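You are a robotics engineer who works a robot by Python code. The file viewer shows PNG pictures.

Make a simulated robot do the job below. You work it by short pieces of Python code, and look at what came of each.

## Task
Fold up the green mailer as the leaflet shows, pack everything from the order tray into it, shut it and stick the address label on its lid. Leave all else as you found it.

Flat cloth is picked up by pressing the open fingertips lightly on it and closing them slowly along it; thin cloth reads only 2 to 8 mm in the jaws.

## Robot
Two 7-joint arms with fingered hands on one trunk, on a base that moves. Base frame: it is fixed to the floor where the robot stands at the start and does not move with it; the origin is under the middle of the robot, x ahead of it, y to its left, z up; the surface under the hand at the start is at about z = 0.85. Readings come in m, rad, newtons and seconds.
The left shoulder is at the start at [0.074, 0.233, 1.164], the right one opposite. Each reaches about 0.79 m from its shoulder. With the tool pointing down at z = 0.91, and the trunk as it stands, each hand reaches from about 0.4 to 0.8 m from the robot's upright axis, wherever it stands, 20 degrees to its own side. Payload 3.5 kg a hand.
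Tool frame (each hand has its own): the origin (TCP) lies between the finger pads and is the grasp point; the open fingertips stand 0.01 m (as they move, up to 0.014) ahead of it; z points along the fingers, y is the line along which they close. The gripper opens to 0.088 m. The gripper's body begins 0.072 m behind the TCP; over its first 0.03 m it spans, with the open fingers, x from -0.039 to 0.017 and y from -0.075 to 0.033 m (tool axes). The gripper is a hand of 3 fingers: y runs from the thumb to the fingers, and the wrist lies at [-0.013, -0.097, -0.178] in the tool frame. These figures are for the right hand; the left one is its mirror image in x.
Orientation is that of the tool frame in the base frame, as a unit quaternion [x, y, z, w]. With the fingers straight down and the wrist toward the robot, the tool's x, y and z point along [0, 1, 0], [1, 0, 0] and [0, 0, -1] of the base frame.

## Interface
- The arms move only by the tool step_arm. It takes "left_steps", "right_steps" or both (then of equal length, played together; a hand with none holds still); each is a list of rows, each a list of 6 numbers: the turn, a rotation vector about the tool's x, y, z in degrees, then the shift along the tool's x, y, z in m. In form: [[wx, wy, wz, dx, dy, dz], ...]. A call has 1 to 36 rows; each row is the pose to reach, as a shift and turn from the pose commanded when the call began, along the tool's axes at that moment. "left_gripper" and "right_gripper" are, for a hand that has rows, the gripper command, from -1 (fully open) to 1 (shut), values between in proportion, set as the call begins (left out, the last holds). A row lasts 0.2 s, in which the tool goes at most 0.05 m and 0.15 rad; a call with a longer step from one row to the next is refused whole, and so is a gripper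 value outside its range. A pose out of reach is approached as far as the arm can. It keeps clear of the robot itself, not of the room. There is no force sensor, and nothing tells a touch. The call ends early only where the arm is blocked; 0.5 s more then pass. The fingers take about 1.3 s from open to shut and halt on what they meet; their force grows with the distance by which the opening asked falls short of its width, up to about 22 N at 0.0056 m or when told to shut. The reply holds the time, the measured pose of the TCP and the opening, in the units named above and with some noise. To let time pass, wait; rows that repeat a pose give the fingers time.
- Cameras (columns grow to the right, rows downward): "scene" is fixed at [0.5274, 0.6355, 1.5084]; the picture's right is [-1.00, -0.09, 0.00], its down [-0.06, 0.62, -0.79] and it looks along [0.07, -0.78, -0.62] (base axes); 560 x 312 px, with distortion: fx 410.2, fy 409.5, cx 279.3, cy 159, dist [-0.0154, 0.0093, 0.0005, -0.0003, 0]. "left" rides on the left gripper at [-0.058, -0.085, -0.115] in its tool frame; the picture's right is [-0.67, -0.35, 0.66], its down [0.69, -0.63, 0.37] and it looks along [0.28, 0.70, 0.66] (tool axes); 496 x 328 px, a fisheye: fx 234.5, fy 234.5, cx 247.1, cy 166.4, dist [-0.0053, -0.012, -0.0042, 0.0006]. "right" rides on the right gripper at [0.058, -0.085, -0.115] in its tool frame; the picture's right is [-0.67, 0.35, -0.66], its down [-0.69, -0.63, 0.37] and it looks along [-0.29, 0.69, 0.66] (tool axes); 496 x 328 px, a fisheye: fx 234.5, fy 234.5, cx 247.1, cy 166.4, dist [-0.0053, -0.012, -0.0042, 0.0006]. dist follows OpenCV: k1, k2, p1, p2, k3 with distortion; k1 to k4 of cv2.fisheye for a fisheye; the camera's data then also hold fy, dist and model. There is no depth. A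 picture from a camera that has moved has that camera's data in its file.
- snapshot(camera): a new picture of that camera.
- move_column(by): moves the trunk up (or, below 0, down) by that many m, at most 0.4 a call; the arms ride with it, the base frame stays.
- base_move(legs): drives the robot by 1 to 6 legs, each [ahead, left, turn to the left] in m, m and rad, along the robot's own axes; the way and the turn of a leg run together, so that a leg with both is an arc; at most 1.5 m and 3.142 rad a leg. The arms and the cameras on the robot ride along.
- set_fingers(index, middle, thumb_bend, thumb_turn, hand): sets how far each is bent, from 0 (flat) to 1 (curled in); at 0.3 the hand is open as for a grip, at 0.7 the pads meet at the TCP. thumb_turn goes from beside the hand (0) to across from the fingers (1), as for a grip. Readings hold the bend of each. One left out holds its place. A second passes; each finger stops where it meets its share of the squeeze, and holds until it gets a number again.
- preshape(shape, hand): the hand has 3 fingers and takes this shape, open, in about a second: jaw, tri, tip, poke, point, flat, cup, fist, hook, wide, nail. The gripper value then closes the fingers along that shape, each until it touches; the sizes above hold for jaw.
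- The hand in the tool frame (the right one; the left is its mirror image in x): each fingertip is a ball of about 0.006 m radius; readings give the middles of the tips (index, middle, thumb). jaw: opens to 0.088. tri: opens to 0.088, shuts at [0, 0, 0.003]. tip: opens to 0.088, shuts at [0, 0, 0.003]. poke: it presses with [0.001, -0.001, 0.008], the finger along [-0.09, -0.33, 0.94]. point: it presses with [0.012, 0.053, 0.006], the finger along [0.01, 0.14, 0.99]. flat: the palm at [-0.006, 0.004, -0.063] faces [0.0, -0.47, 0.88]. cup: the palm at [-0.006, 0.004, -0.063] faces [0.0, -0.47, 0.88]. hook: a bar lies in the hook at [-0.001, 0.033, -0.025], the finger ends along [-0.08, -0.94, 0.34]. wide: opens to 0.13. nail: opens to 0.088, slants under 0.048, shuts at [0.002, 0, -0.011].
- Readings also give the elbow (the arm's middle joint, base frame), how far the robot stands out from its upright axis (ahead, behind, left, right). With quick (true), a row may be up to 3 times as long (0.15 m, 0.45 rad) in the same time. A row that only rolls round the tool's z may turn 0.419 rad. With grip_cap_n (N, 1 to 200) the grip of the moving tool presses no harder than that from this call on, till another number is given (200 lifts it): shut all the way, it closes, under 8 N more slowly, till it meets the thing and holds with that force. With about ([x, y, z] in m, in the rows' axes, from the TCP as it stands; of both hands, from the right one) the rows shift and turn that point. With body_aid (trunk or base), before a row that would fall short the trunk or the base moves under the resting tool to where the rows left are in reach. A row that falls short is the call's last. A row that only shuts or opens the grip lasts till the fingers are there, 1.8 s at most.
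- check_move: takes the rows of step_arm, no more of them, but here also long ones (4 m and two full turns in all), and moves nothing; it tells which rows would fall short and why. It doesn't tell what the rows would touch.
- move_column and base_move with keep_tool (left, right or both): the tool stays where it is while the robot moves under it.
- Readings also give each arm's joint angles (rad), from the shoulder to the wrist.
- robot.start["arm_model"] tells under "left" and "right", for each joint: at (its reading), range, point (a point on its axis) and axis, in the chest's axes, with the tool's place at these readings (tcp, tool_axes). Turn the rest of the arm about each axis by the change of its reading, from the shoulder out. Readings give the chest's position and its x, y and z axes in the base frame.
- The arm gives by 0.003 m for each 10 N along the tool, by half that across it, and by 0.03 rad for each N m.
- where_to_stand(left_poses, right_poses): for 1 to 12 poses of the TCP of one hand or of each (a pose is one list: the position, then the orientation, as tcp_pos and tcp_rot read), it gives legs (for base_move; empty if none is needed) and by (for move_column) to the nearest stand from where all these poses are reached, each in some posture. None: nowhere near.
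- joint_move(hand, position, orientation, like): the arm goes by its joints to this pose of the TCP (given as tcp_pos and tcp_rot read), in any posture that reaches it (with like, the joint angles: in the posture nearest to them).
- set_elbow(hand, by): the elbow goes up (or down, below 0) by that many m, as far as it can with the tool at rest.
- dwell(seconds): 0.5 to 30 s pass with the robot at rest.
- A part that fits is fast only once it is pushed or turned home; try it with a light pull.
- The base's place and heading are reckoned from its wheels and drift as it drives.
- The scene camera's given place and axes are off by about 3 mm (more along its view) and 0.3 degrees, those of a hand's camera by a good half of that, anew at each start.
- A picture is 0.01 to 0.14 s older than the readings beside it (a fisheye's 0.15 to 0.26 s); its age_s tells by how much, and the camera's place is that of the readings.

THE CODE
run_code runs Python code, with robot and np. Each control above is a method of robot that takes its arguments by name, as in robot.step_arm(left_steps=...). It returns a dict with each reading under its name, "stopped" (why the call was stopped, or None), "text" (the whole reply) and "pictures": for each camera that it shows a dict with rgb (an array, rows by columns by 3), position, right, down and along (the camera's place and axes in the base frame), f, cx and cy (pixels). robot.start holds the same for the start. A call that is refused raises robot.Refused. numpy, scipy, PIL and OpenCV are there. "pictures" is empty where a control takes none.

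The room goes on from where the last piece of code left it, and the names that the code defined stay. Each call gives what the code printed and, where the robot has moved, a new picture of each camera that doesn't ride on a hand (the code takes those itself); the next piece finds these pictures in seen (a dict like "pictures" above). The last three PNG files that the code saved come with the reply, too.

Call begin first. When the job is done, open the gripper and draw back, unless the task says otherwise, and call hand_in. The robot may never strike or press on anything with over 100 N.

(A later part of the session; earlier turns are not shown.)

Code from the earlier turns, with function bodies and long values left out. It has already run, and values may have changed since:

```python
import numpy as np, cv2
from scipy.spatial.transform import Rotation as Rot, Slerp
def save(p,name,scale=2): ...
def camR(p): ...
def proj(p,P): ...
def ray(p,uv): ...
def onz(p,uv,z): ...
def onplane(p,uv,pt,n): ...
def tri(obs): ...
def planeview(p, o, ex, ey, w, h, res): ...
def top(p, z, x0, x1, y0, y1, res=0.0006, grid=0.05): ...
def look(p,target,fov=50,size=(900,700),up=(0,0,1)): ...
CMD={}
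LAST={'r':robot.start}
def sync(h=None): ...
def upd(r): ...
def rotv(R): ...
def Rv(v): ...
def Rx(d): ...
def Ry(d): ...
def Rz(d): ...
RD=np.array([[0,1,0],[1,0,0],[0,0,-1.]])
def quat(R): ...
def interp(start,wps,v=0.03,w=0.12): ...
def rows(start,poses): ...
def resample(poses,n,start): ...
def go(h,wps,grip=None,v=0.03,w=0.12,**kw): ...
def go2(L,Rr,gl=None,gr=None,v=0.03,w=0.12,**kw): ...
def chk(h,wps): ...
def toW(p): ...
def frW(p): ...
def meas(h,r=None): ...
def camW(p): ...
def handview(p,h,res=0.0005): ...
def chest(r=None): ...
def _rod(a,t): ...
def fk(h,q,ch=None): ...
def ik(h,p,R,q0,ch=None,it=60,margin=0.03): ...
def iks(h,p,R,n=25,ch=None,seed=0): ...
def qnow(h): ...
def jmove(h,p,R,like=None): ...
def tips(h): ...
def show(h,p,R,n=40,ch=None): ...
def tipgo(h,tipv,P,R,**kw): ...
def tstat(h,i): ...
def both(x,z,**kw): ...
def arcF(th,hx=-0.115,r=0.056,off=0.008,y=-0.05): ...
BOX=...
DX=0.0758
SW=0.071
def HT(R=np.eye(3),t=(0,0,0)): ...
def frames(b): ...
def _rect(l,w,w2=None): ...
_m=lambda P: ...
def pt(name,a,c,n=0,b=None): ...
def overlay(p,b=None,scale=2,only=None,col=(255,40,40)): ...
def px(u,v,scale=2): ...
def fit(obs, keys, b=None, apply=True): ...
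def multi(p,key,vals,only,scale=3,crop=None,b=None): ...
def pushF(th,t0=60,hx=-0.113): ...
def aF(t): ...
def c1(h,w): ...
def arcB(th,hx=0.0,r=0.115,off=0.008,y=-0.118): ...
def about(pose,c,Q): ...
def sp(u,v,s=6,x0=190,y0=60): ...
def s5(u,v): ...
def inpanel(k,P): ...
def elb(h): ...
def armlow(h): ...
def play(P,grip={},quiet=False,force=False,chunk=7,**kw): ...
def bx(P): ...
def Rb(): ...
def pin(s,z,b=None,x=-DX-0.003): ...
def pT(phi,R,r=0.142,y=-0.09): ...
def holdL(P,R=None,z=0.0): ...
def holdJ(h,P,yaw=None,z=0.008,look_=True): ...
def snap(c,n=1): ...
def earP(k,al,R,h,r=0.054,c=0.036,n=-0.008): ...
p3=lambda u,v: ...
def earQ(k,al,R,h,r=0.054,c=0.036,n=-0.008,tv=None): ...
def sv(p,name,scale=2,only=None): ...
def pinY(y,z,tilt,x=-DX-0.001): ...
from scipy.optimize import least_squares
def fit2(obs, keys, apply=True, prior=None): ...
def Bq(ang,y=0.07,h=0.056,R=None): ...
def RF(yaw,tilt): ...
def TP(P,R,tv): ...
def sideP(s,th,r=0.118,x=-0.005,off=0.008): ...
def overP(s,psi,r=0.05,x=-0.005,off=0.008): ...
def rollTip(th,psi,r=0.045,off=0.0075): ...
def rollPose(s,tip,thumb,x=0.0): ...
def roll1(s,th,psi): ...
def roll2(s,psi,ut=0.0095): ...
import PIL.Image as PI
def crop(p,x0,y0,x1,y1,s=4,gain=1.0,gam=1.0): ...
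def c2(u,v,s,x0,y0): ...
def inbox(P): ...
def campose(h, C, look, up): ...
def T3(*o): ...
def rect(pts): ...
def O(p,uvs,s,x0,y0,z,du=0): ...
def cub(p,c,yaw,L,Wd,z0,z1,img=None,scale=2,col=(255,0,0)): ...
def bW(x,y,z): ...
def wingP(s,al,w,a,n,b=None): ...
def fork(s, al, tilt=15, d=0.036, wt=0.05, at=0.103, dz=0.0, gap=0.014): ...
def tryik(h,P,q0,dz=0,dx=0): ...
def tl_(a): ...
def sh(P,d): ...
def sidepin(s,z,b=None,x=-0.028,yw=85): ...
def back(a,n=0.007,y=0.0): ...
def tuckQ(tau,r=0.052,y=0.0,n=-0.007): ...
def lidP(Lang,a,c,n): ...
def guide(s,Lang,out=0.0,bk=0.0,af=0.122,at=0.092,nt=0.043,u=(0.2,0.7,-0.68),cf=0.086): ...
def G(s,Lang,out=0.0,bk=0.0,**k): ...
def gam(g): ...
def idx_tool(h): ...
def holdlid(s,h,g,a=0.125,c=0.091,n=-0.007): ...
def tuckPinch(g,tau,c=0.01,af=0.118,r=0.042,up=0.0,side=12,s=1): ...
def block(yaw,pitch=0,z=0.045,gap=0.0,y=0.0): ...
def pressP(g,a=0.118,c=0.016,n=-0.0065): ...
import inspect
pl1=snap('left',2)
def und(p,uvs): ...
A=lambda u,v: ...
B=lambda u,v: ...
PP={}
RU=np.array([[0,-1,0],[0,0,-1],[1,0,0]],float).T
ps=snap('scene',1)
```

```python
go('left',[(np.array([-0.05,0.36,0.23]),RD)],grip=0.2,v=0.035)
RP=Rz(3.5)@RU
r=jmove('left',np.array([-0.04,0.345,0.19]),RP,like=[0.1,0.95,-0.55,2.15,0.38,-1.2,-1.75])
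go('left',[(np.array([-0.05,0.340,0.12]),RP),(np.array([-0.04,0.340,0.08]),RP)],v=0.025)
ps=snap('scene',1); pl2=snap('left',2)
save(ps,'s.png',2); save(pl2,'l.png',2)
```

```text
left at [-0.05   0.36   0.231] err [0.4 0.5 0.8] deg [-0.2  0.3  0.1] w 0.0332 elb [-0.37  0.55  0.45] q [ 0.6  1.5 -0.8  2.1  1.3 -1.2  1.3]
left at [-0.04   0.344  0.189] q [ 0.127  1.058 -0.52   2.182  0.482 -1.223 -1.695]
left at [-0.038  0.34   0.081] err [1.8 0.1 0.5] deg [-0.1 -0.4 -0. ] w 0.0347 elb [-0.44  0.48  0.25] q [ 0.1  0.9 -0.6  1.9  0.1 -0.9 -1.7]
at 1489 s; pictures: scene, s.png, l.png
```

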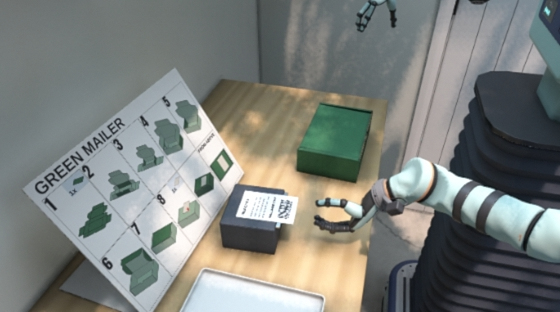

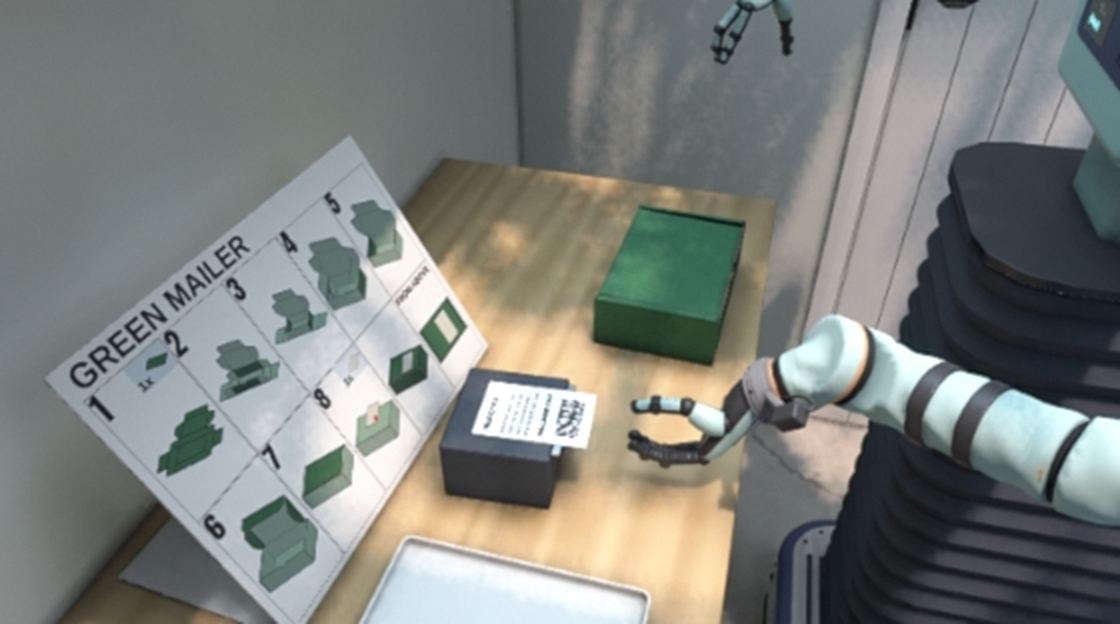

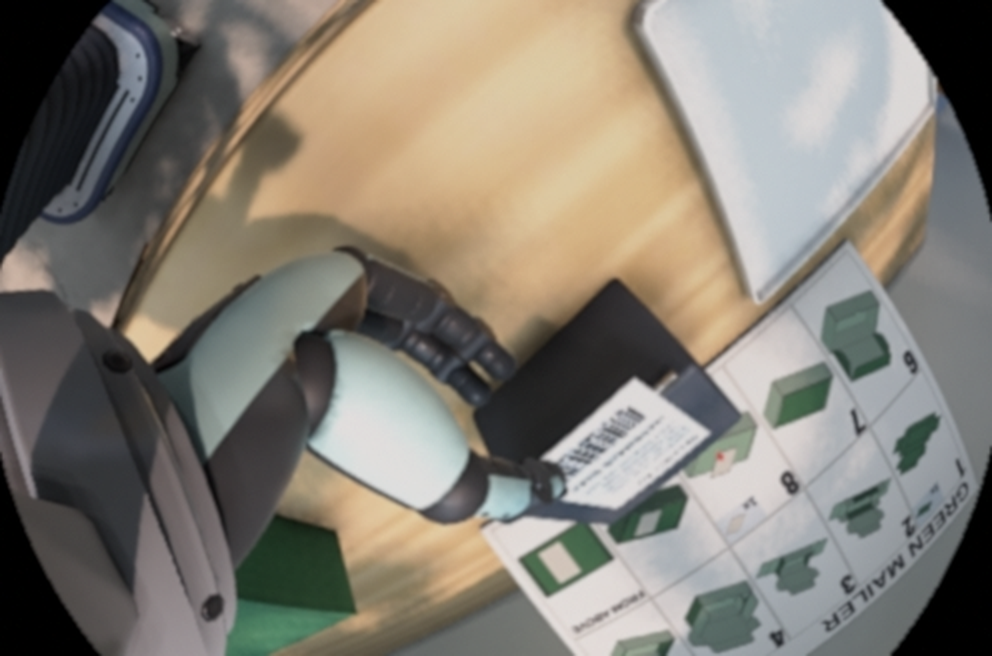

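```python
def mark(p,P,box,s,cols=None,gain=1.0,gam=1.0):
    im=PI.fromarray(crop(p,*box,s,gain,gam)); 
    from PIL import ImageDraw
    d=ImageDraw.Draw(im); uv=np.asarray(proj(p,np.array(P))).reshape(len(P),-1)[:,:2]
    for i,(u,v) in enumerate(uv):
        x=(u+0.5-box[0]//2)*s; y=(v+0.5-box[1]//2)*s
        c=(cols[i] if cols else 'red'); d.line([x-7,y,x+7,y],fill=c,width=2); d.line([x,y-7,x,y+7],fill=c,width=2)
    return np.array(im)
T=tips('left'); print(T)
LP=[PP[k] for k in ['far right','far left','near right','near left']]
save(mark(ps,list(T)+LP,(440,350,720,500),8),'a.png',1); save(mark(pl2,list(T)+LP,(440,260,780,560),7),'b.png',1)
```

```text
[[-0.035  0.344  0.058]
 [-0.033  0.331  0.058]
 [-0.035  0.34   0.104]]
at 1489 s; pictures: a.png, b.png
```

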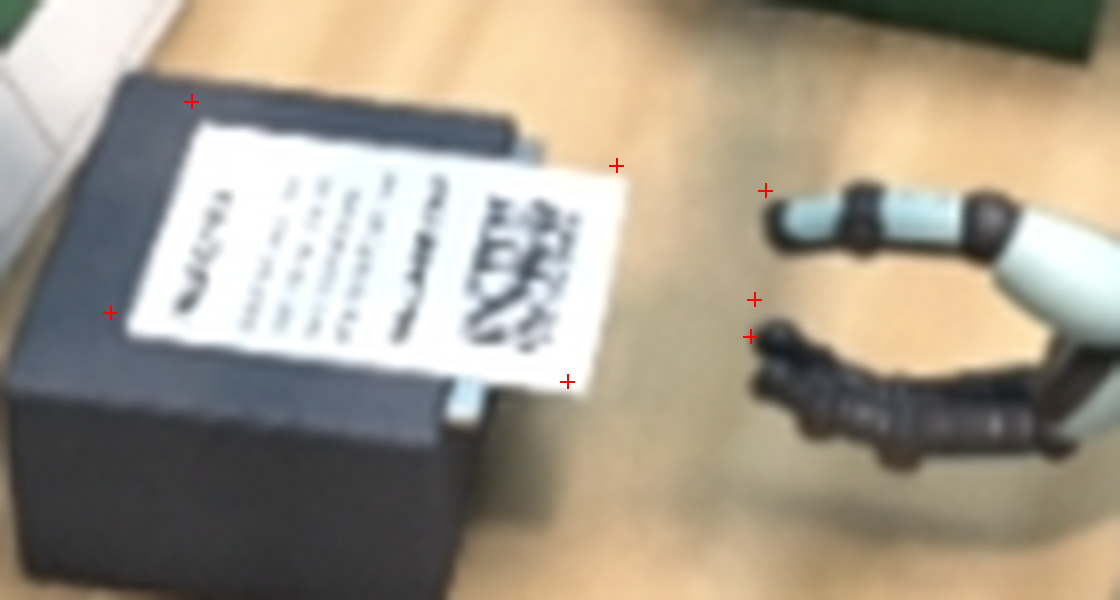

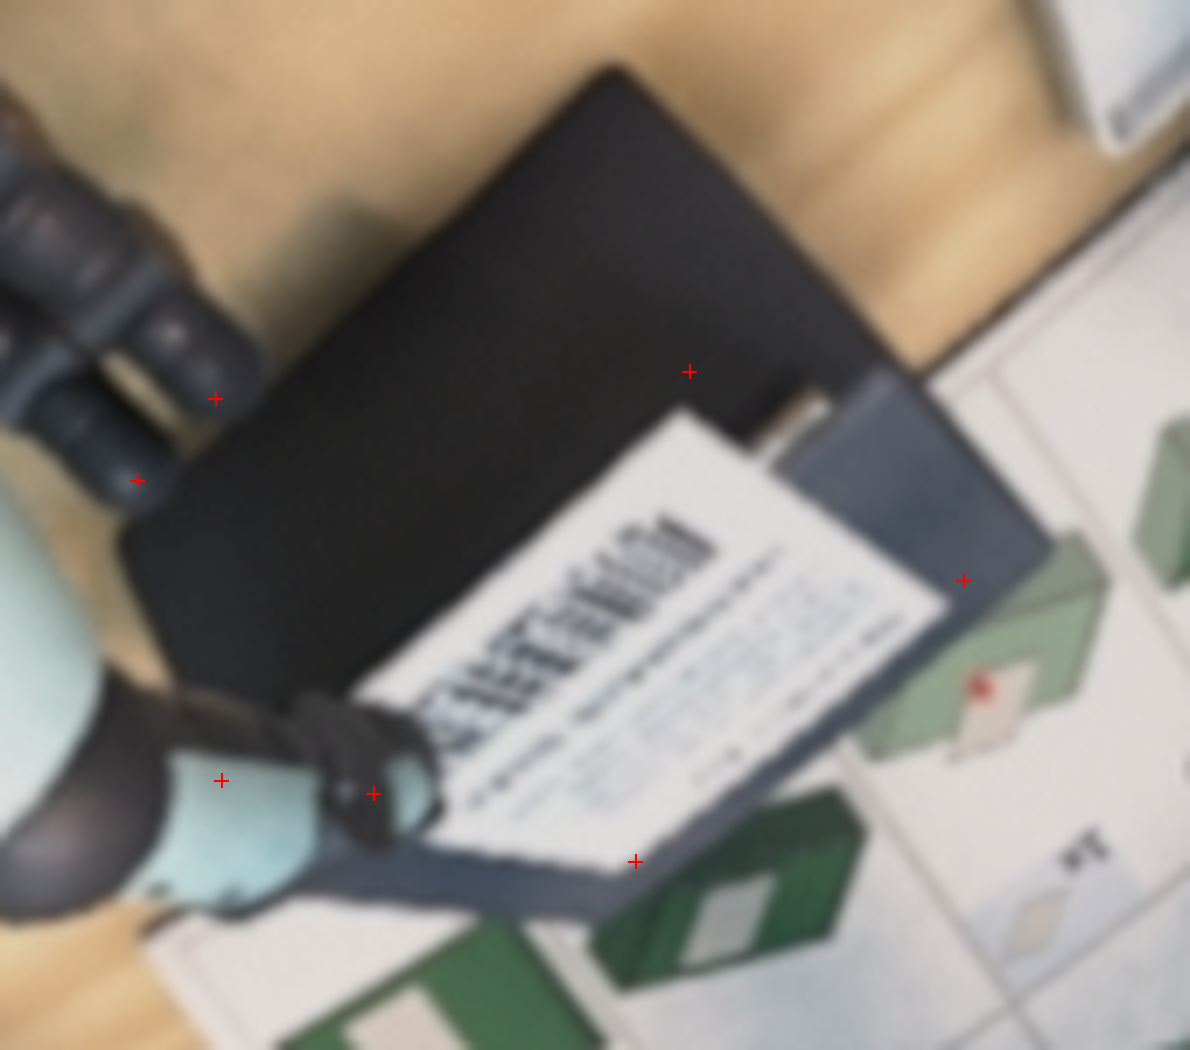

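```python
A=lambda u,v:(pl1,c2(u,v,8,440,170)); C=lambda u,v:(pl2,c2(u,v,7,440,260))
psc=dict(ps); 
uv0=np.asarray(proj(ps,T[2:3])).ravel()[:2]; uvm=np.asarray(c2(790,226,8,440,350))
dist=np.dot(T[2]-ps['position'],ps['along']); d=(uvm-uv0)*dist/410
SOFF=-(d[0]*ps['right']+d[1]*ps['down']); print(uvm-uv0,dist,SOFF)
psc['position']=ps['position']+SOFF
B=lambda u,v:(psc,c2(u,v,10,420,350))
for n,a,b,c in [('far right',(500,224),(350,150),(622,877)),('far left',(203,562),(255,418),(955,605)),('near right',(955,630),(886,222),None),('near left',(538,1052),(832,494),(683,404)),
  ('blk near left top',(335,975),(645,558),(888,365)),('blk near left bot',(578,1072),(648,795),(615,60)),('strip L',(405,985),(700,525),(815,392))]:
    o=[A(*a),B(*b)]+([C(*c)] if c else [])
    r=tri(o); PP[n]=r[0]; print(n,np.round(r[0]*1000,1),r[1], np.round(tri([o[0],o[2]])[0]*1000,1) if c else '', np.round(tri([o[1],o[2]])[0]*1000,1) if c else '')
```

```text
[3.26 4.63] 0.7984759193278308 [ 0.008 -0.004  0.007]
far right [129.4 306.7  71.2] [0.0019, 0.0004, 0.0017] [130.5 306.5  70.8] [129.7 305.3  69.8]
far left [123.6 384.9  70.9] [0.0021, 0.0016, 0.0012] [126.6 384.9  70. ] [123.  384.5  69.8]
near right [ 12.9 301.   72.7] [0.0001, 0.0001]  
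near left [  7.  378.   71.5] [0.0019, 0.0008, 0.0016] [  9.5 378.6  69.2] [  6.3 377.3  70.6]
blk near left top [ 39.6 399.9  68.9] [0.0031, 0.0017, 0.0018] [ 44.3 400.8  66. ] [ 38.2 399.2  67.7]
blk near left bot [ 39.3 400.3  -1.4] [0.0028, 0.0018, 0.0014] [ 43.1 400.8  -4.7] [ 38.1 399.7  -2.4]
strip L [ 30.4 390.4  69.6] [0.0024, 0.0008, 0.0019] [ 33.5 391.1  67.3] [ 29.7 389.5  68.3]
at 1489 s; pictures: none, as the robot has not moved
```

```python
RP=Rz(4)@RU
G=np.array([0.0185,0.3402,0.072])
go('left',[(G+[-0.035,-0.002,0],RP)],v=0.02)
go('left',[(G,RP)],grip=0.45,v=0.01)
T=tips('left'); print(T)
ps=snap('scene',1); pl3=snap('left',2)
save(crop(ps,440,350,720,500,8),'a.png',1); save(crop(pl3,380,260,860,620,5),'b.png',1)
```

```text
left at [-0.014  0.34   0.073] err [2.6 2.2 0.7] deg [ 0.2 -0.2 -0.1] w 0.0347 elb [-0.42  0.47  0.25] q [ 0.1  0.8 -0.7  1.8  0.1 -0.9 -1.7]
left at [0.019 0.34  0.073] err [0.9 0.  1.5] deg [ 0.3 -0.2 -0.1] w 0.0231 elb [-0.39  0.46  0.25] q [ 0.3  0.8 -0.7  1.7  0.2 -0.9 -1.8]
[[0.023 0.346 0.055]
 [0.025 0.332 0.055]
 [0.022 0.34  0.092]]
at 1492 s; pictures: scene, a.png, b.png
```

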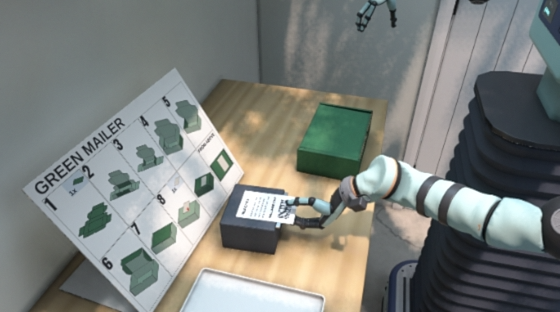

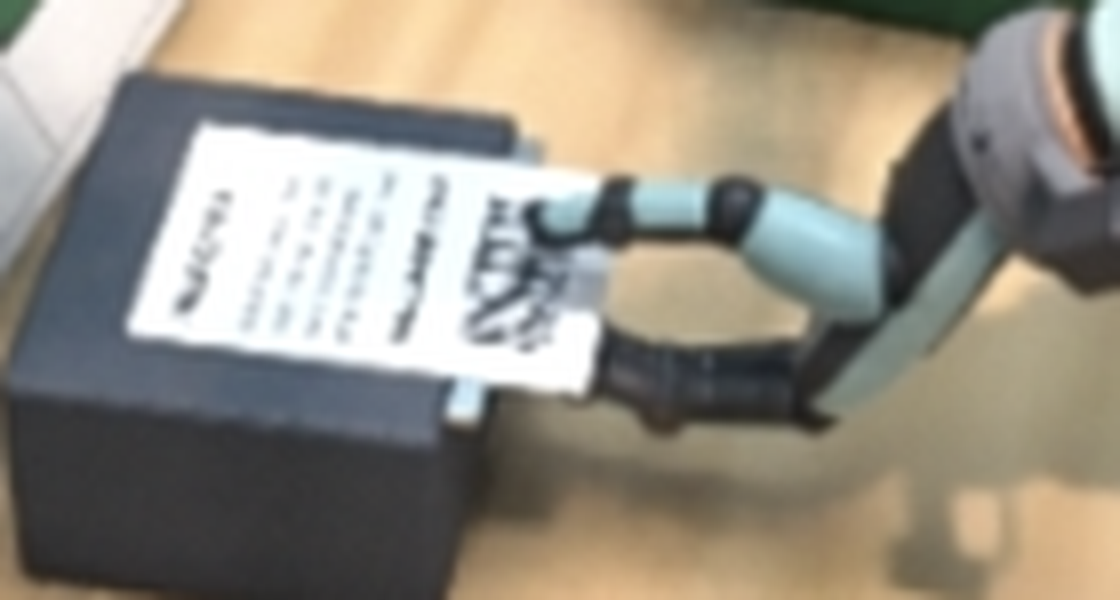

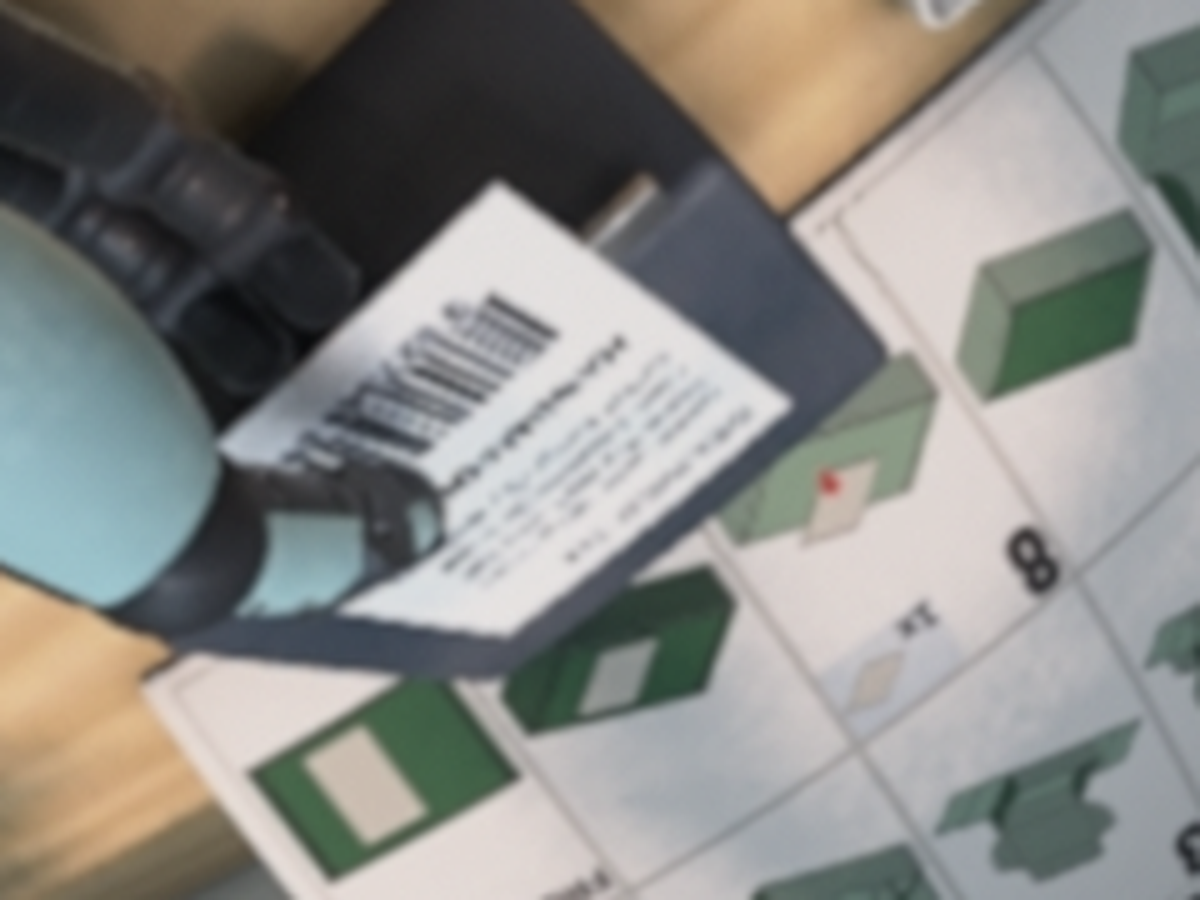

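```python
go('left',[(G+[0,0,-0.0005],RP)],grip=0.8,v=0.01,grip_cap_n=10)
go('left',[(G+[0,0,-0.0005],RP)],grip=1,v=0.01)
robot.dwell(seconds=0.8)
pl4=snap('left',2); ps4=snap('scene',1)
print(tips('left'))
go('left',[(G+[-0.001,0,0.008],Ry(6)@RP)],v=0.003)
ps=snap('scene',1); pl5=snap('left',2)
save(np.vstack([crop(ps4,440,350,720,500,7),crop(ps,440,350,720,500,7)]),'a.png',1); save(np.hstack([crop(pl4,380,260,860,620,3),crop(pl5,380,260,860,620,3)]),'b.png',1)
```

```text
left at [0.019 0.341 0.073] err [0.4 0.3 1.6] deg [ 0.3 -0.3 -0.1] w 0.0114 elb [-0.39  0.46  0.25] q [ 0.3  0.8 -0.7  1.7  0.2 -0.9 -1.8]
left at [0.019 0.341 0.074] err [0.4 0.3 2.2] deg [ 0.3 -0.3 -0.2] w 0.0084 elb [-0.39  0.46  0.25] q [ 0.3  0.8 -0.7  1.7  0.2 -0.9 -1.8]
[[0.019 0.345 0.071]
 [0.021 0.331 0.068]
 [0.02  0.341 0.081]]
left at [0.017 0.34  0.079] err [-0.4 -0.4 -1. ] deg [ 0.2 -0.3 -0.1] w 0.0022 elb [-0.38  0.47  0.27] q [ 0.3  0.9 -0.7  1.7  0.4 -1.  -1.8]
at 1496 s; pictures: scene, a.png, b.png
```

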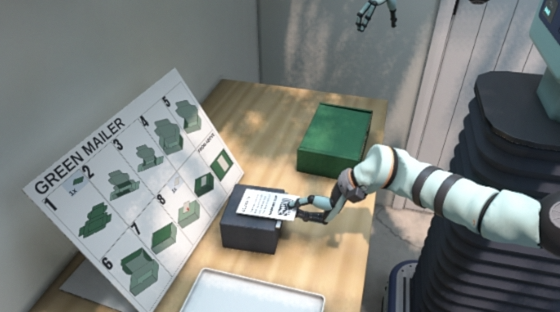

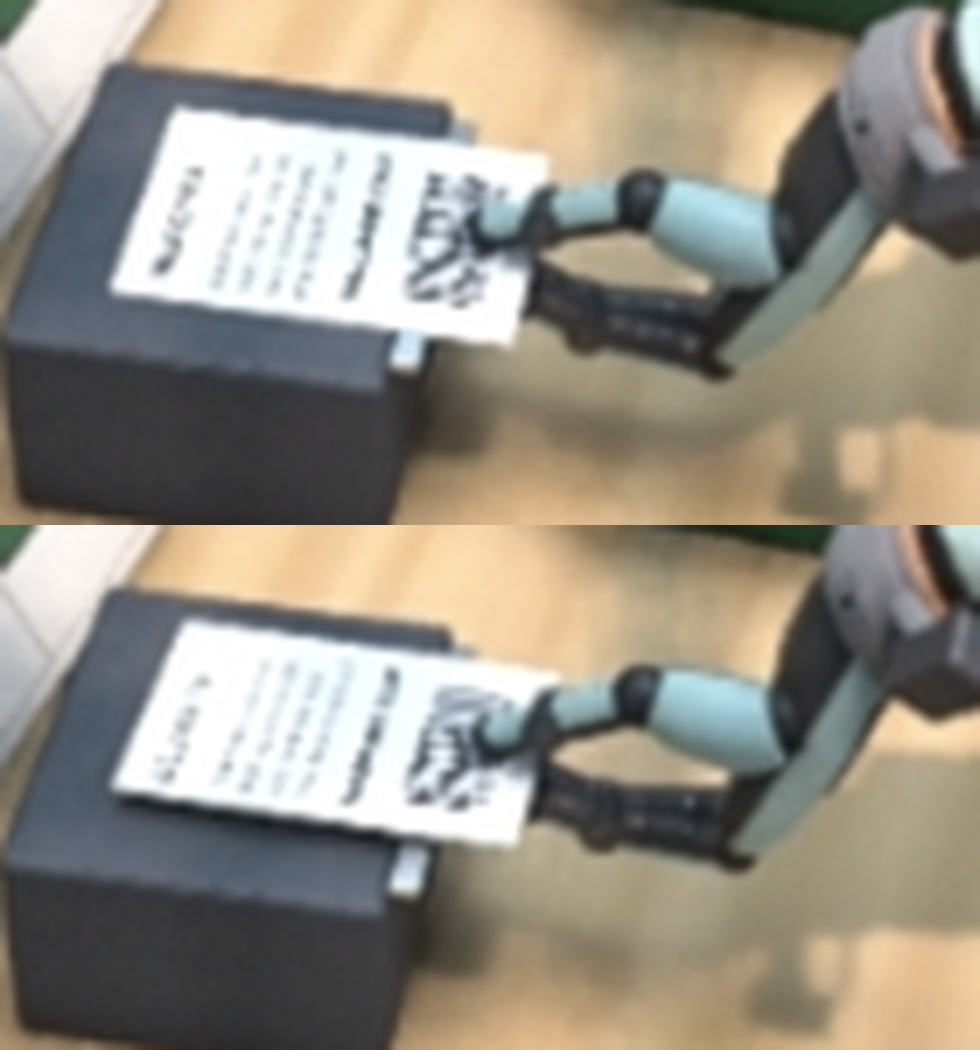

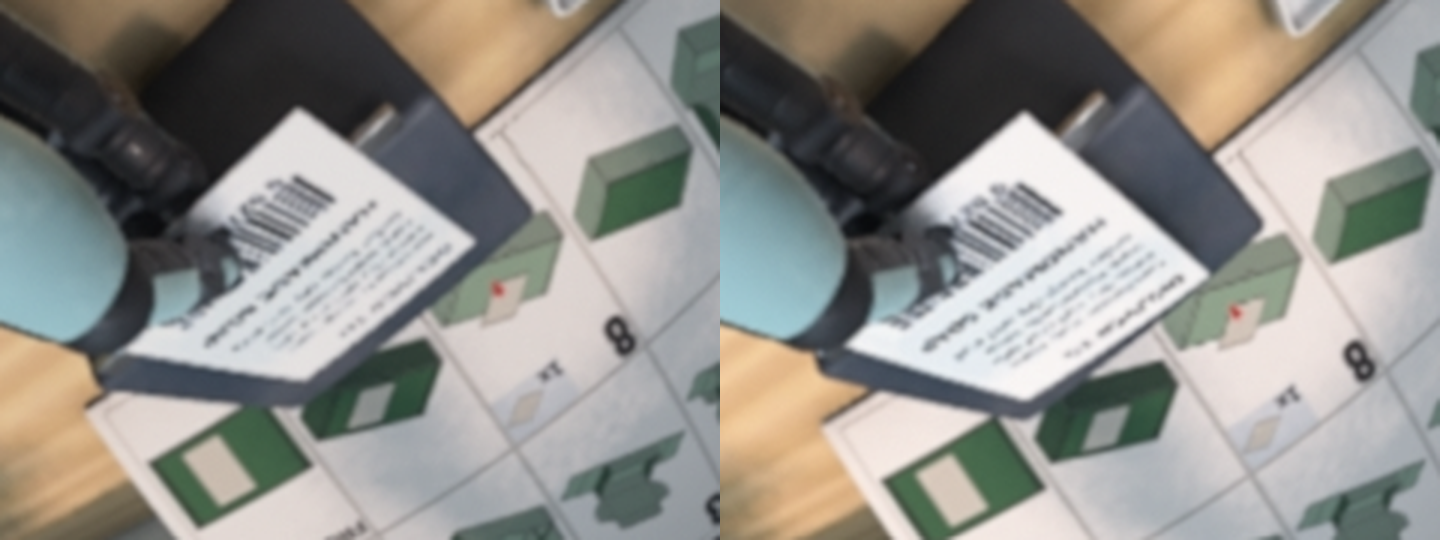

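```python
go('left',[(G+[-0.003,0,0.025],Ry(6)@RP),(G+[-0.02,0,0.06],Ry(6)@RP)],v=0.008)
ps6=snap('scene',1); pl6=snap('left',2); pr=snap('right',1)
print(tips('left'), LAST['r']['left_fingertips'])
save(crop(ps6,440,300,720,500,7),'a.png',1); save(crop(pl6,380,260,860,620,5),'b.png',1); save(pr,'r.png',2)
```

```text
left at [-0.001  0.34   0.132] err [ 0.7 -0.6  0.3] deg [ 0.1 -0.1 -0.1] w 0.0 elb [-0.39  0.49  0.29] q [ 0.3  1.  -0.6  1.9  0.5 -1.2 -1.8]
[[0.002 0.345 0.132]
 [0.002 0.33  0.128]
 [0.002 0.34  0.138]] [[-0.0053, 0.0005, 0.0031], [0.0093, 0.0042, 0.0029], [-0.0004, -0.0061, 0.0022]]
at 1498 s; pictures: scene, a.png, b.png, r.png
```

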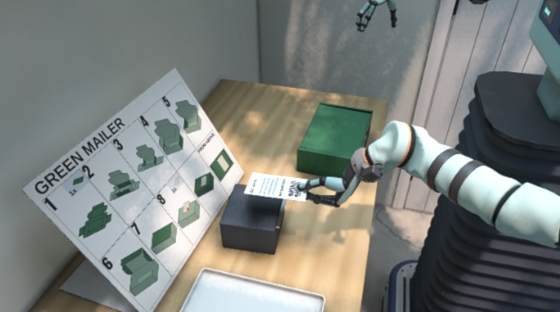

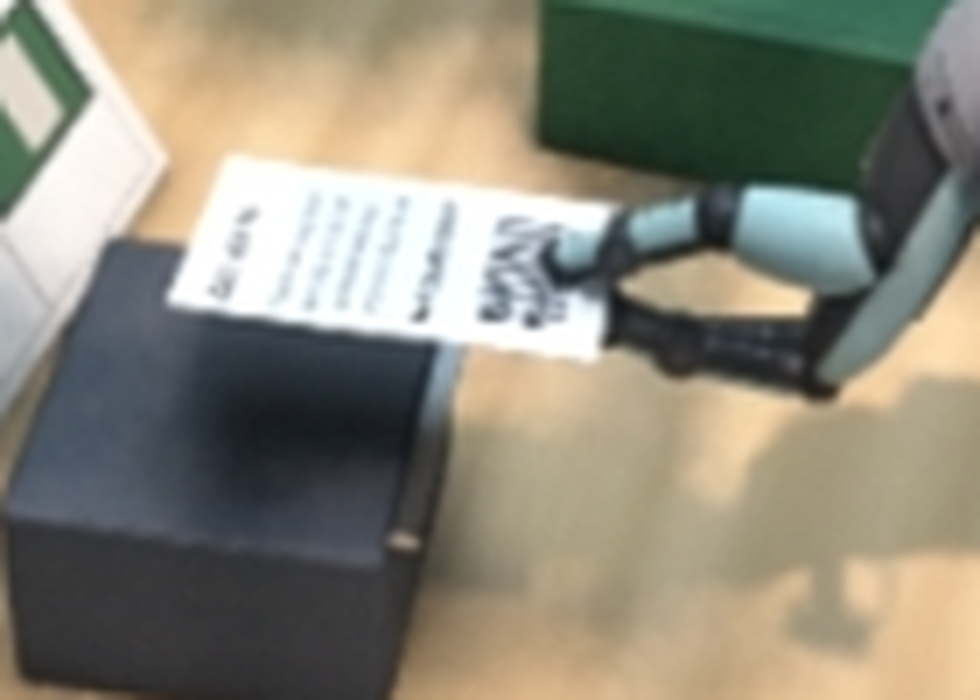

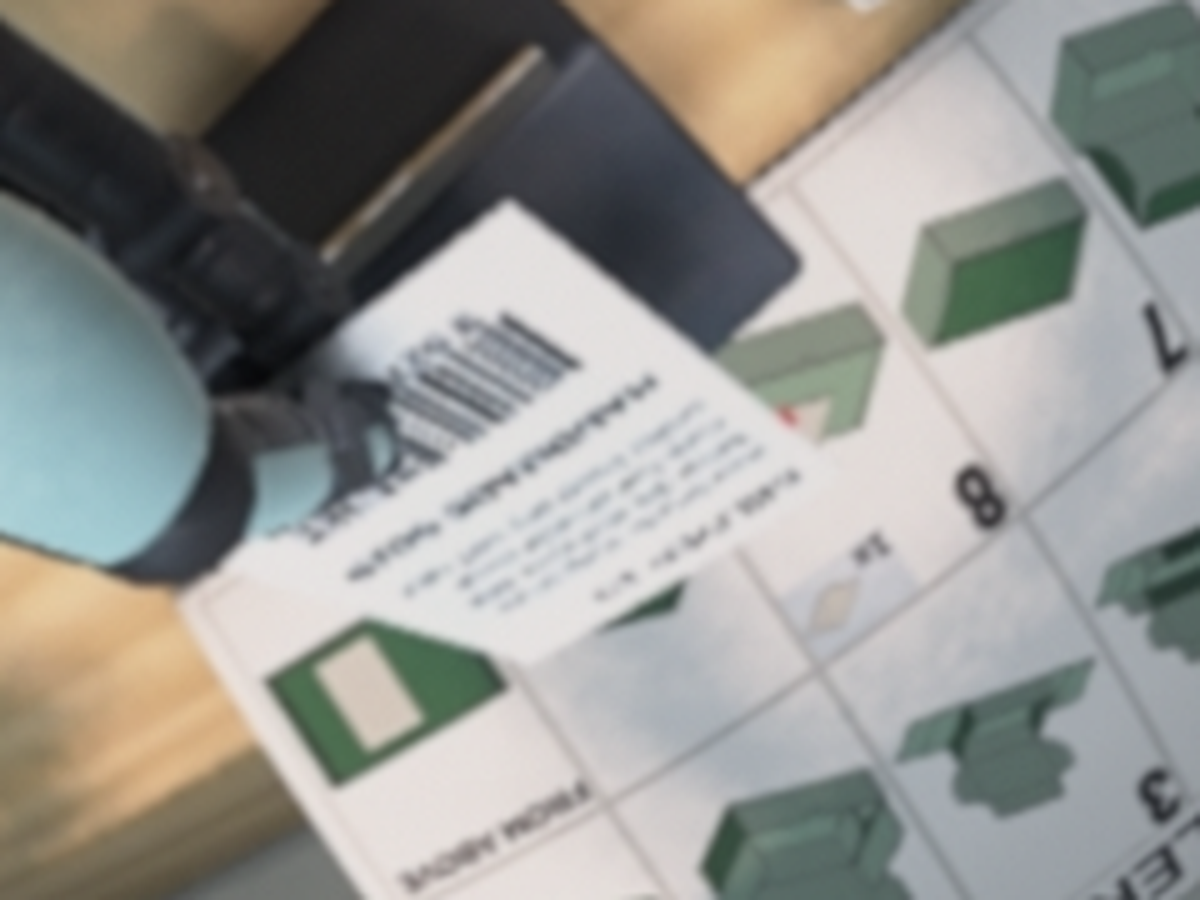

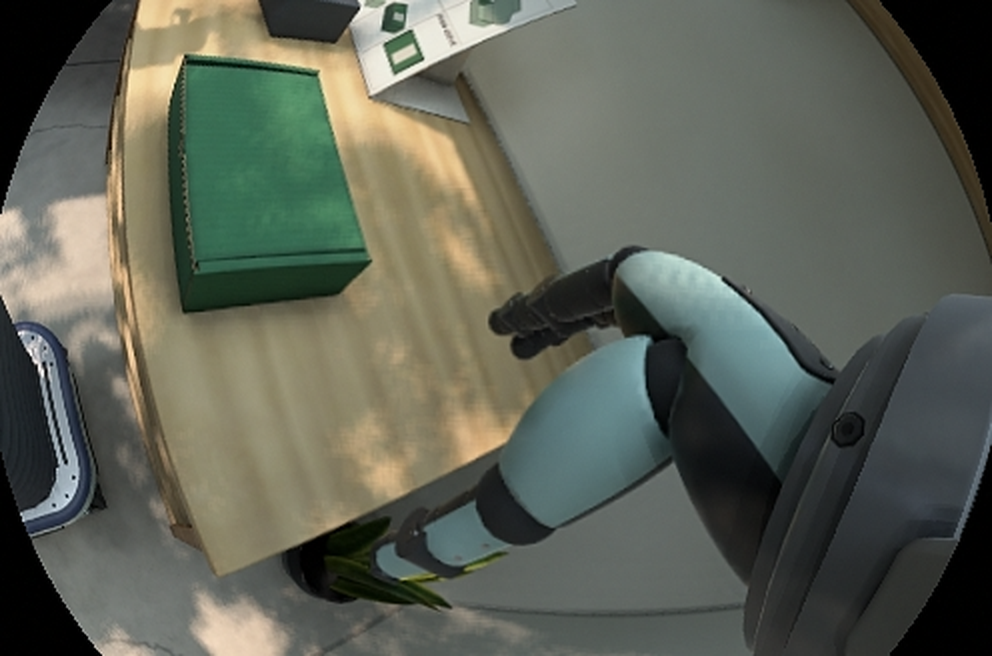

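```python
LL,LW=0.1165,0.078
LC={'fr':[LL/2,-LW/2,0],'fl':[LL/2,LW/2,0],'nr':[-LL/2,-LW/2,0],'nl':[-LL/2,LW/2,0]}
def fitlab(obs,c0,e0,tcp=None):
    def res(x):
        R=Rot.from_euler('ZYX',x[3:],degrees=True).as_matrix(); o=[]
        for p,k,uv in obs:
            o+=list(np.asarray(proj(p,np.array([x[:3]+R@LC[k]]))).ravel()[:2]-np.asarray(uv))
        if tcp is not None: o.append(((tcp-x[:3])@R[:,2])/0.001)
        return o
    s=least_squares(res,np.r_[c0,e0],x_scale=[.001]*3+[1]*3)
    print('c',np.round(s.x[:3]*1000,1),'yaw,pitch,roll',np.round(s.x[3:],1),'res',np.round(s.fun,1))
    return s.x[:3],Rot.from_euler('ZYX',s.x[3:],degrees=True).as_matrix()
def sc(p):
    q=dict(p); q['position']=p['position']+SOFF; return q
t,Rh=meas('left'); pin=t+Rh@[0,-0.002,0.003]
S6=sc(ps6)
obs=[(pl6,'nl',c2(508,196,5,380,260)),(pl6,'fl',c2(843,478,5,380,260)),(pl6,'fr',c2(520,667,5,380,260)),
     (S6,'fr',c2(228,154,7,440,300)),(S6,'fl',c2(166,302,7,440,300)),(S6,'nl',c2(598,360,7,440,300))]
c,Rl=fitlab(obs,t+[0.05,0,0],[4,0,10],pin)
cH=Rh.T@(c-t); RH=Rh.T@Rl; print(cH, 'pinch in label', Rl.T@(pin-c))
c_,Rl_=fitlab(obs[:3],t+[0.05,0,0],[4,0,10],pin)
save(mark(pl6,[c+Rl@LC[k] for k in LC],(380,260,860,620),5,gam=3),'b.png',1)
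```

```text
c [ 45.9 341.  133.6] yaw,pitch,roll [ 3.  -0.9  8.1] res [ 0.2  0.6  0.3 -1.3  0.4 -0.3  1.8 -1.4  0.2 -1.4 -0.4 -0.   0.9]
[ 0.002 -0.006  0.046] pinch in label [-0.044  0.001  0.001]
c [ 44.3 341.  134.5] yaw,pitch,roll [ 2.6 -1.2  8.5] res [ 0.   0.1  0.4 -0.3 -0.4  0.2  0.2]
at 1498 s; pictures: b.png
```

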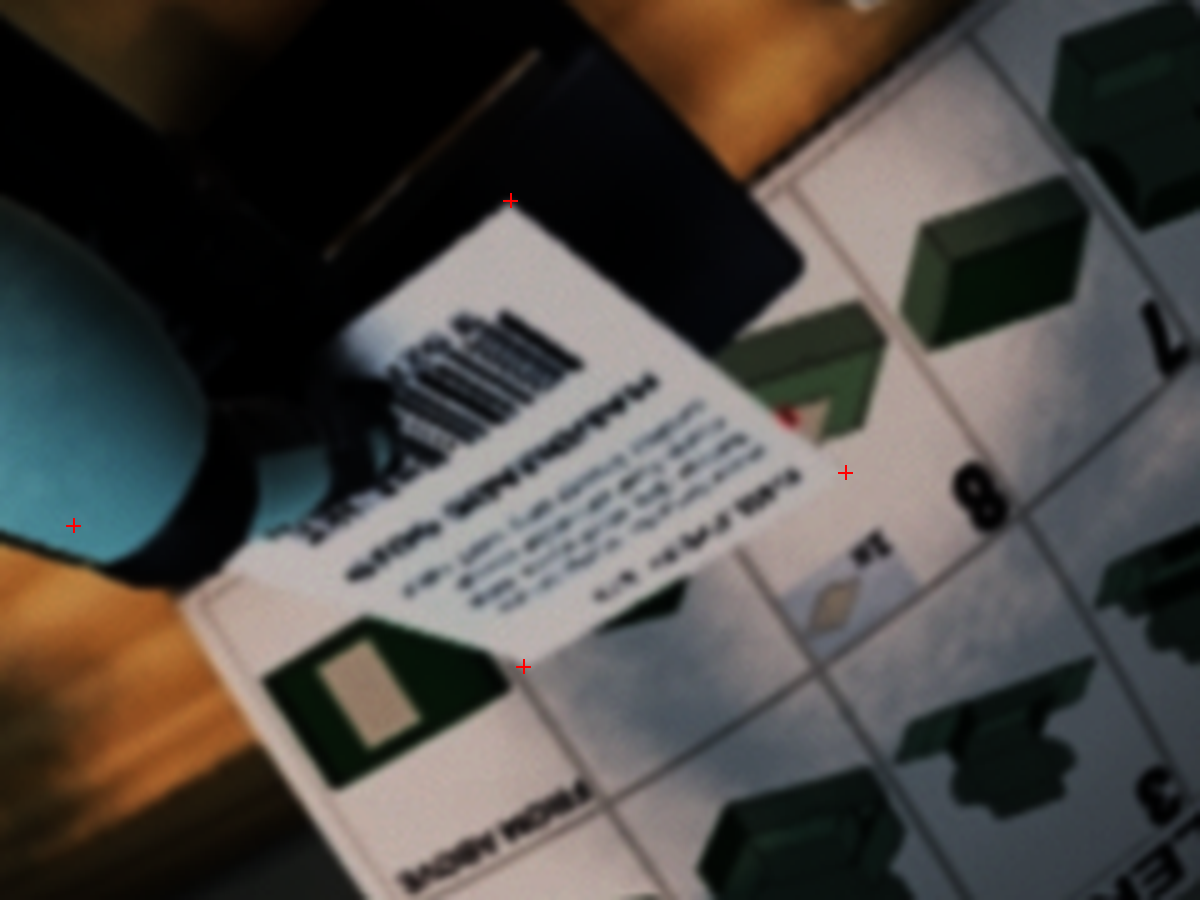

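```python
cH=Rh.T@((c+c_)/2-t)
def labpose(pitch,dz=0,dx=0,dy=0,dyaw=0,zl=0.068):
    Rl=Rz(BOX['yaw']+dyaw)@Ry(pitch)
    far=bW(-0.001+LL/2+dx,-0.020+dy,zl+dz); c=far-Rl@[LL/2,0,0]
    Rh=Rl@RH.T; return (c-Rh@cH,Rh)
P=labpose(14,0.04); print(P, labpose(14)[0])
p0,R0=CMD['left']
w=[(np.array([-0.05,0.22,0.15]),R0),P]
print(c1('left',w+[labpose(14)]))
show('left',*labpose(14))
print('right'); 
for yaw in [60,76,90]:
    print(yaw); show('right',bW(0.05,-0.02,0.08),Rz(yaw)@RD)
```

```text
(array([-0.079,  0.006,  0.132]), array([[-0.004, -0.36 ,  0.933],
       [-0.992, -0.114, -0.048],
       [ 0.123, -0.926, -0.357]])) [-0.079  0.006  0.092]
every row is in reach
    [ 0.26 -0.05 -0.73  1.72  0.34 -1.76 -1.75] elbow [-0.39  0.22  0.18]
    [ 2.03 -0.19 -2.53  1.71  0.87 -0.66  0.12] elbow [-0.23  0.07  0.53]
    [ 0.32  0.01 -0.79  1.72  2.44  1.78  0.38] elbow [-0.38  0.24  0.18]
    [ 1.5   0.26 -1.99  1.74 -2.83  1.25  1.95] elbow [-0.17  0.23  0.43]
    [ 1.61  0.2  -2.1   1.73 -2.76  1.15  2.11] elbow [-0.17  0.2   0.46]
right
60
    [ 0.62 -0.16  0.03  1.19  0.85 -1.59 -0.38] elbow [-0.3  -0.15  0.23]
    [ 1.56  0.41 -2.19  1.21  2.82 -0.16 -0.85] elbow [-0.17 -0.23  0.46]
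    [ 0.68  0.12 -0.4   1.19 -2.8   1.38  2.17] elbow [-0.28 -0.22  0.24]
    [ 0.66 -0.35  0.35  1.19  2.77  1.66  1.59] elbow [-0.31 -0.1   0.24]
    [ 0.7   0.18 -0.5   1.2  -2.7   1.32  2.25] elbow [-0.27 -0.24  0.25]
    [ 0.8   0.32 -0.76  1.2  -2.46  1.15  2.44] elbow [-0.25 -0.26  0.27]
    [ 1.57  0.4  -2.21  1.21 -0.27  0.16  2.11] elbow [-0.17 -0.23  0.46]
76
    [ 0.73 -0.19  0.19  1.03  0.93 -1.74 -0.66] elbow [-0.28 -0.14  0.25]
    [ 1.66 -0.37  2.54  1.03 -0.74 -1.31 -1.69] elbow [-0.22 -0.05  0.42]
    [ 1.44  0.43 -1.97  1.05  2.79 -0.51 -1.03] elbow [-0.18 -0.24  0.43]
    [ 1.57  0.33 -2.29  1.04 -2.8  -0.48 -1.48] elbow [-0.17 -0.21  0.46]
    [ 0.74  0.04 -0.24  1.03 -2.82  1.56  1.7 ] elbow [-0.27 -0.2   0.25]
    [ 0.8  -0.35  0.55  1.04  2.69  1.8   1.21] elbow [-0.28 -0.1   0.27]
    [ 0.83  0.25 -0.64  1.04 -2.37  1.31  1.93] elbow [-0.24 -0.24  0.28]
    [ 1.66 -0.37  2.54  1.03  1.67  1.31  0.72] elbow [-0.22 -0.05  0.42]
    [ 1.58  0.33 -2.3   1.04  0.11  0.48  1.41] elbow [-0.17 -0.21  0.46]
90
    [ 0.85 -0.14  0.21  0.84  1.06 -1.82 -0.84] elbow [-0.25 -0.15  0.27]
    [ 1.13  0.37 -1.26  0.85  2.2  -1.08 -0.89] elbow [-0.2  -0.25  0.35]
    [ 1.36  0.37 -1.84  0.85  2.83 -0.84 -1.19] elbow [-0.18 -0.23  0.4 ]
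    [ 1.57 -0.32  2.43  0.84 -0.77 -1.47 -1.68] elbow [-0.22 -0.07  0.41]
    [ 1.52  0.28 -2.27  0.85 -2.81 -0.79 -1.5 ] elbow [-0.17 -0.2   0.44]
    [ 0.84  0.01 -0.16  0.84 -2.82  1.68  1.35] elbow [-0.25 -0.18  0.28]
    [ 0.94 -0.32  0.72  0.84  2.57  1.89  0.92] elbow [-0.26 -0.1   0.29]
    [ 0.96  0.26 -0.78  0.84 -2.1   1.35  1.6 ] elbow [-0.22 -0.23  0.31]
    [ 1.12  0.36 -1.23  0.85 -1.56  1.1   1.67] elbow [-0.2  -0.25  0.35]
    [ 1.51 -0.37  2.25  0.85  1.63  1.55  0.61] elbow [-0.22 -0.06  0.39]
    [ 1.53  0.28 -2.29  0.85 -0.05  0.79  1.21] elbow [-0.17 -0.2   0.44]
at 1498 s; pictures: scene
```

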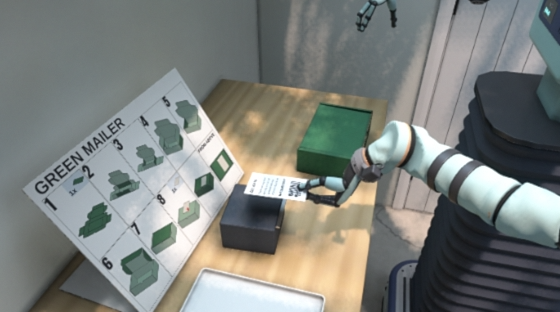

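```python
robot.preshape(shape='poke',hand='right')
go('left',w,v=0.02,w=0.06)
RK=Rz(80)@RD
wr=[(np.array([-0.02,-0.16,0.20]),Rz(60)@RD),(bW(0.075,-0.08,0.13),RK)]
print(c1('right',wr))
go('right',wr,v=0.03)
ps=snap('scene',1); pl7=snap('left',2); pr7=snap('right',2)
save(crop(ps,540,60,900,400,5),'s.png',1); sv(pl7,'l.png'); sv(pr7,'r.png')
```

```text
left at [-0.078  0.007  0.13 ] err [ 0.9  1.3 -2.3] deg [ 0.4 -0.2  0.1] w 0.0011 elb [-0.32  0.27  0.21] q [ 0.5  0.1 -0.9  1.8  0.7 -2.  -1.4]
every row is in reach
right at [ 0.038 -0.062  0.13 ] err [ 1.1 -1.1 -0. ] deg [0.3 0.1 0.3] w 0.0001 elb [-0.23 -0.27  0.29] q [ 0.9  0.3 -0.5  1.1  1.7 -1.6 -0.5]
at 1508 s; pictures: scene, s.png, l.png, r.png
```

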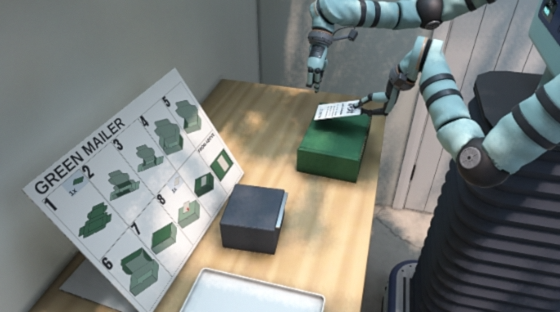

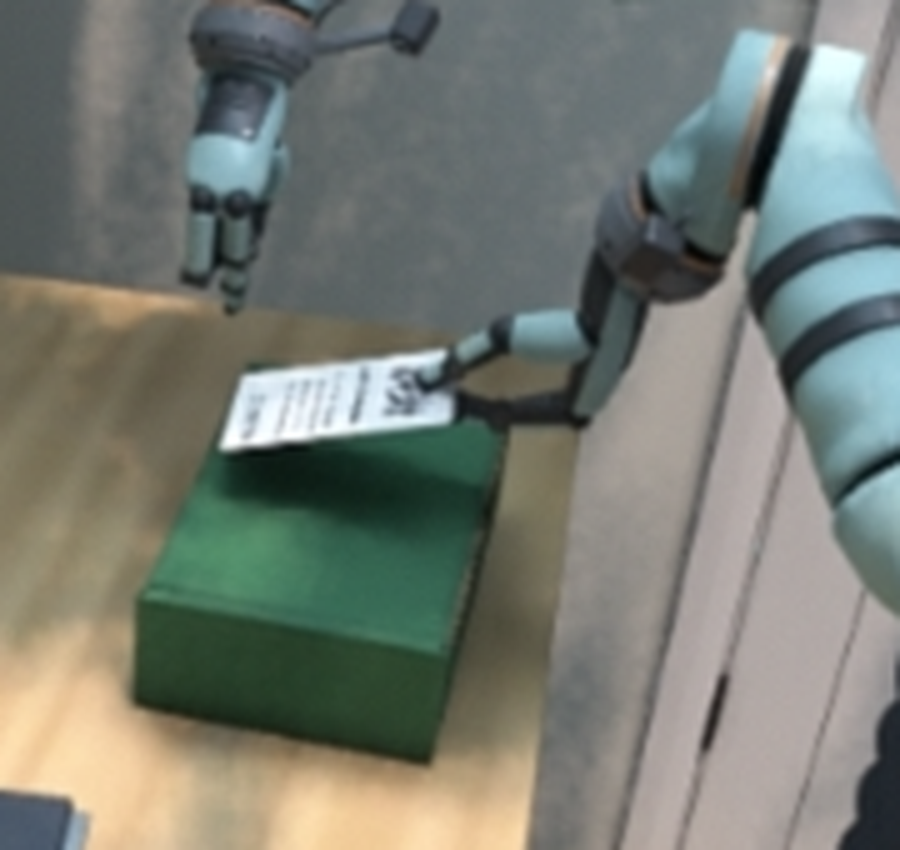

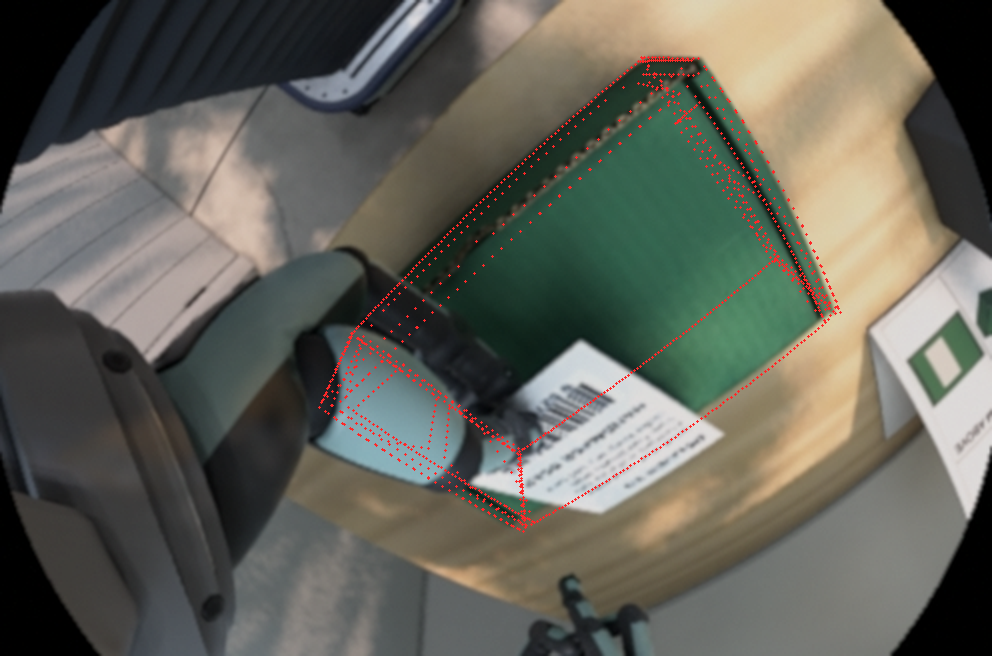

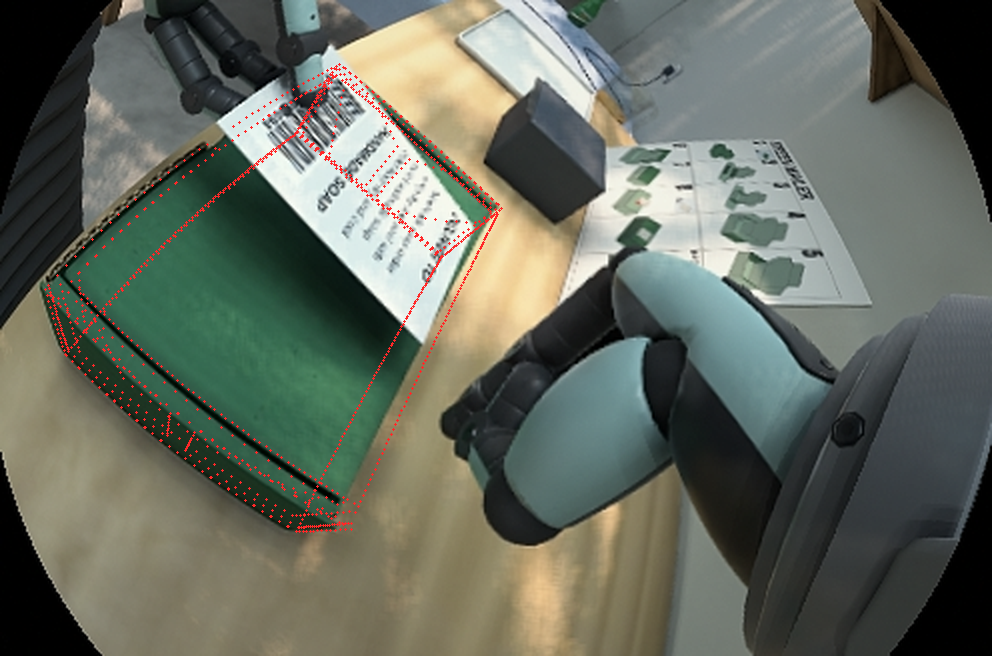

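```python
save(crop(pr7,20,30,520,550,5,gam=0.8),'r.png',1); save(crop(pl7,440,40,880,550,5,gam=0.8),'l.png',1)
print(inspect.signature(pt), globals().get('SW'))
for k,a,c in [('SL',SW,DX),('SL',SW,-DX),('SR',SW,DX),('SR',SW,-DX),('SR',0,DX),('SR',0,-DX),('SL',0,DX)]:
    print(k,a,c,inbox(pt(k,a,c,0,BOX)))
```

```text
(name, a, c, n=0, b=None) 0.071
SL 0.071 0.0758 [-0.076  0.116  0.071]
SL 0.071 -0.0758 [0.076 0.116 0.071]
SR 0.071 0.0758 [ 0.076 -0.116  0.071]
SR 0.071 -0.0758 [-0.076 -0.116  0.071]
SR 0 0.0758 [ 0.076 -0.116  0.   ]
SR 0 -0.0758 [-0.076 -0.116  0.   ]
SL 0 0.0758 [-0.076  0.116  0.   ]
at 1508 s; pictures: r.png, l.png
```

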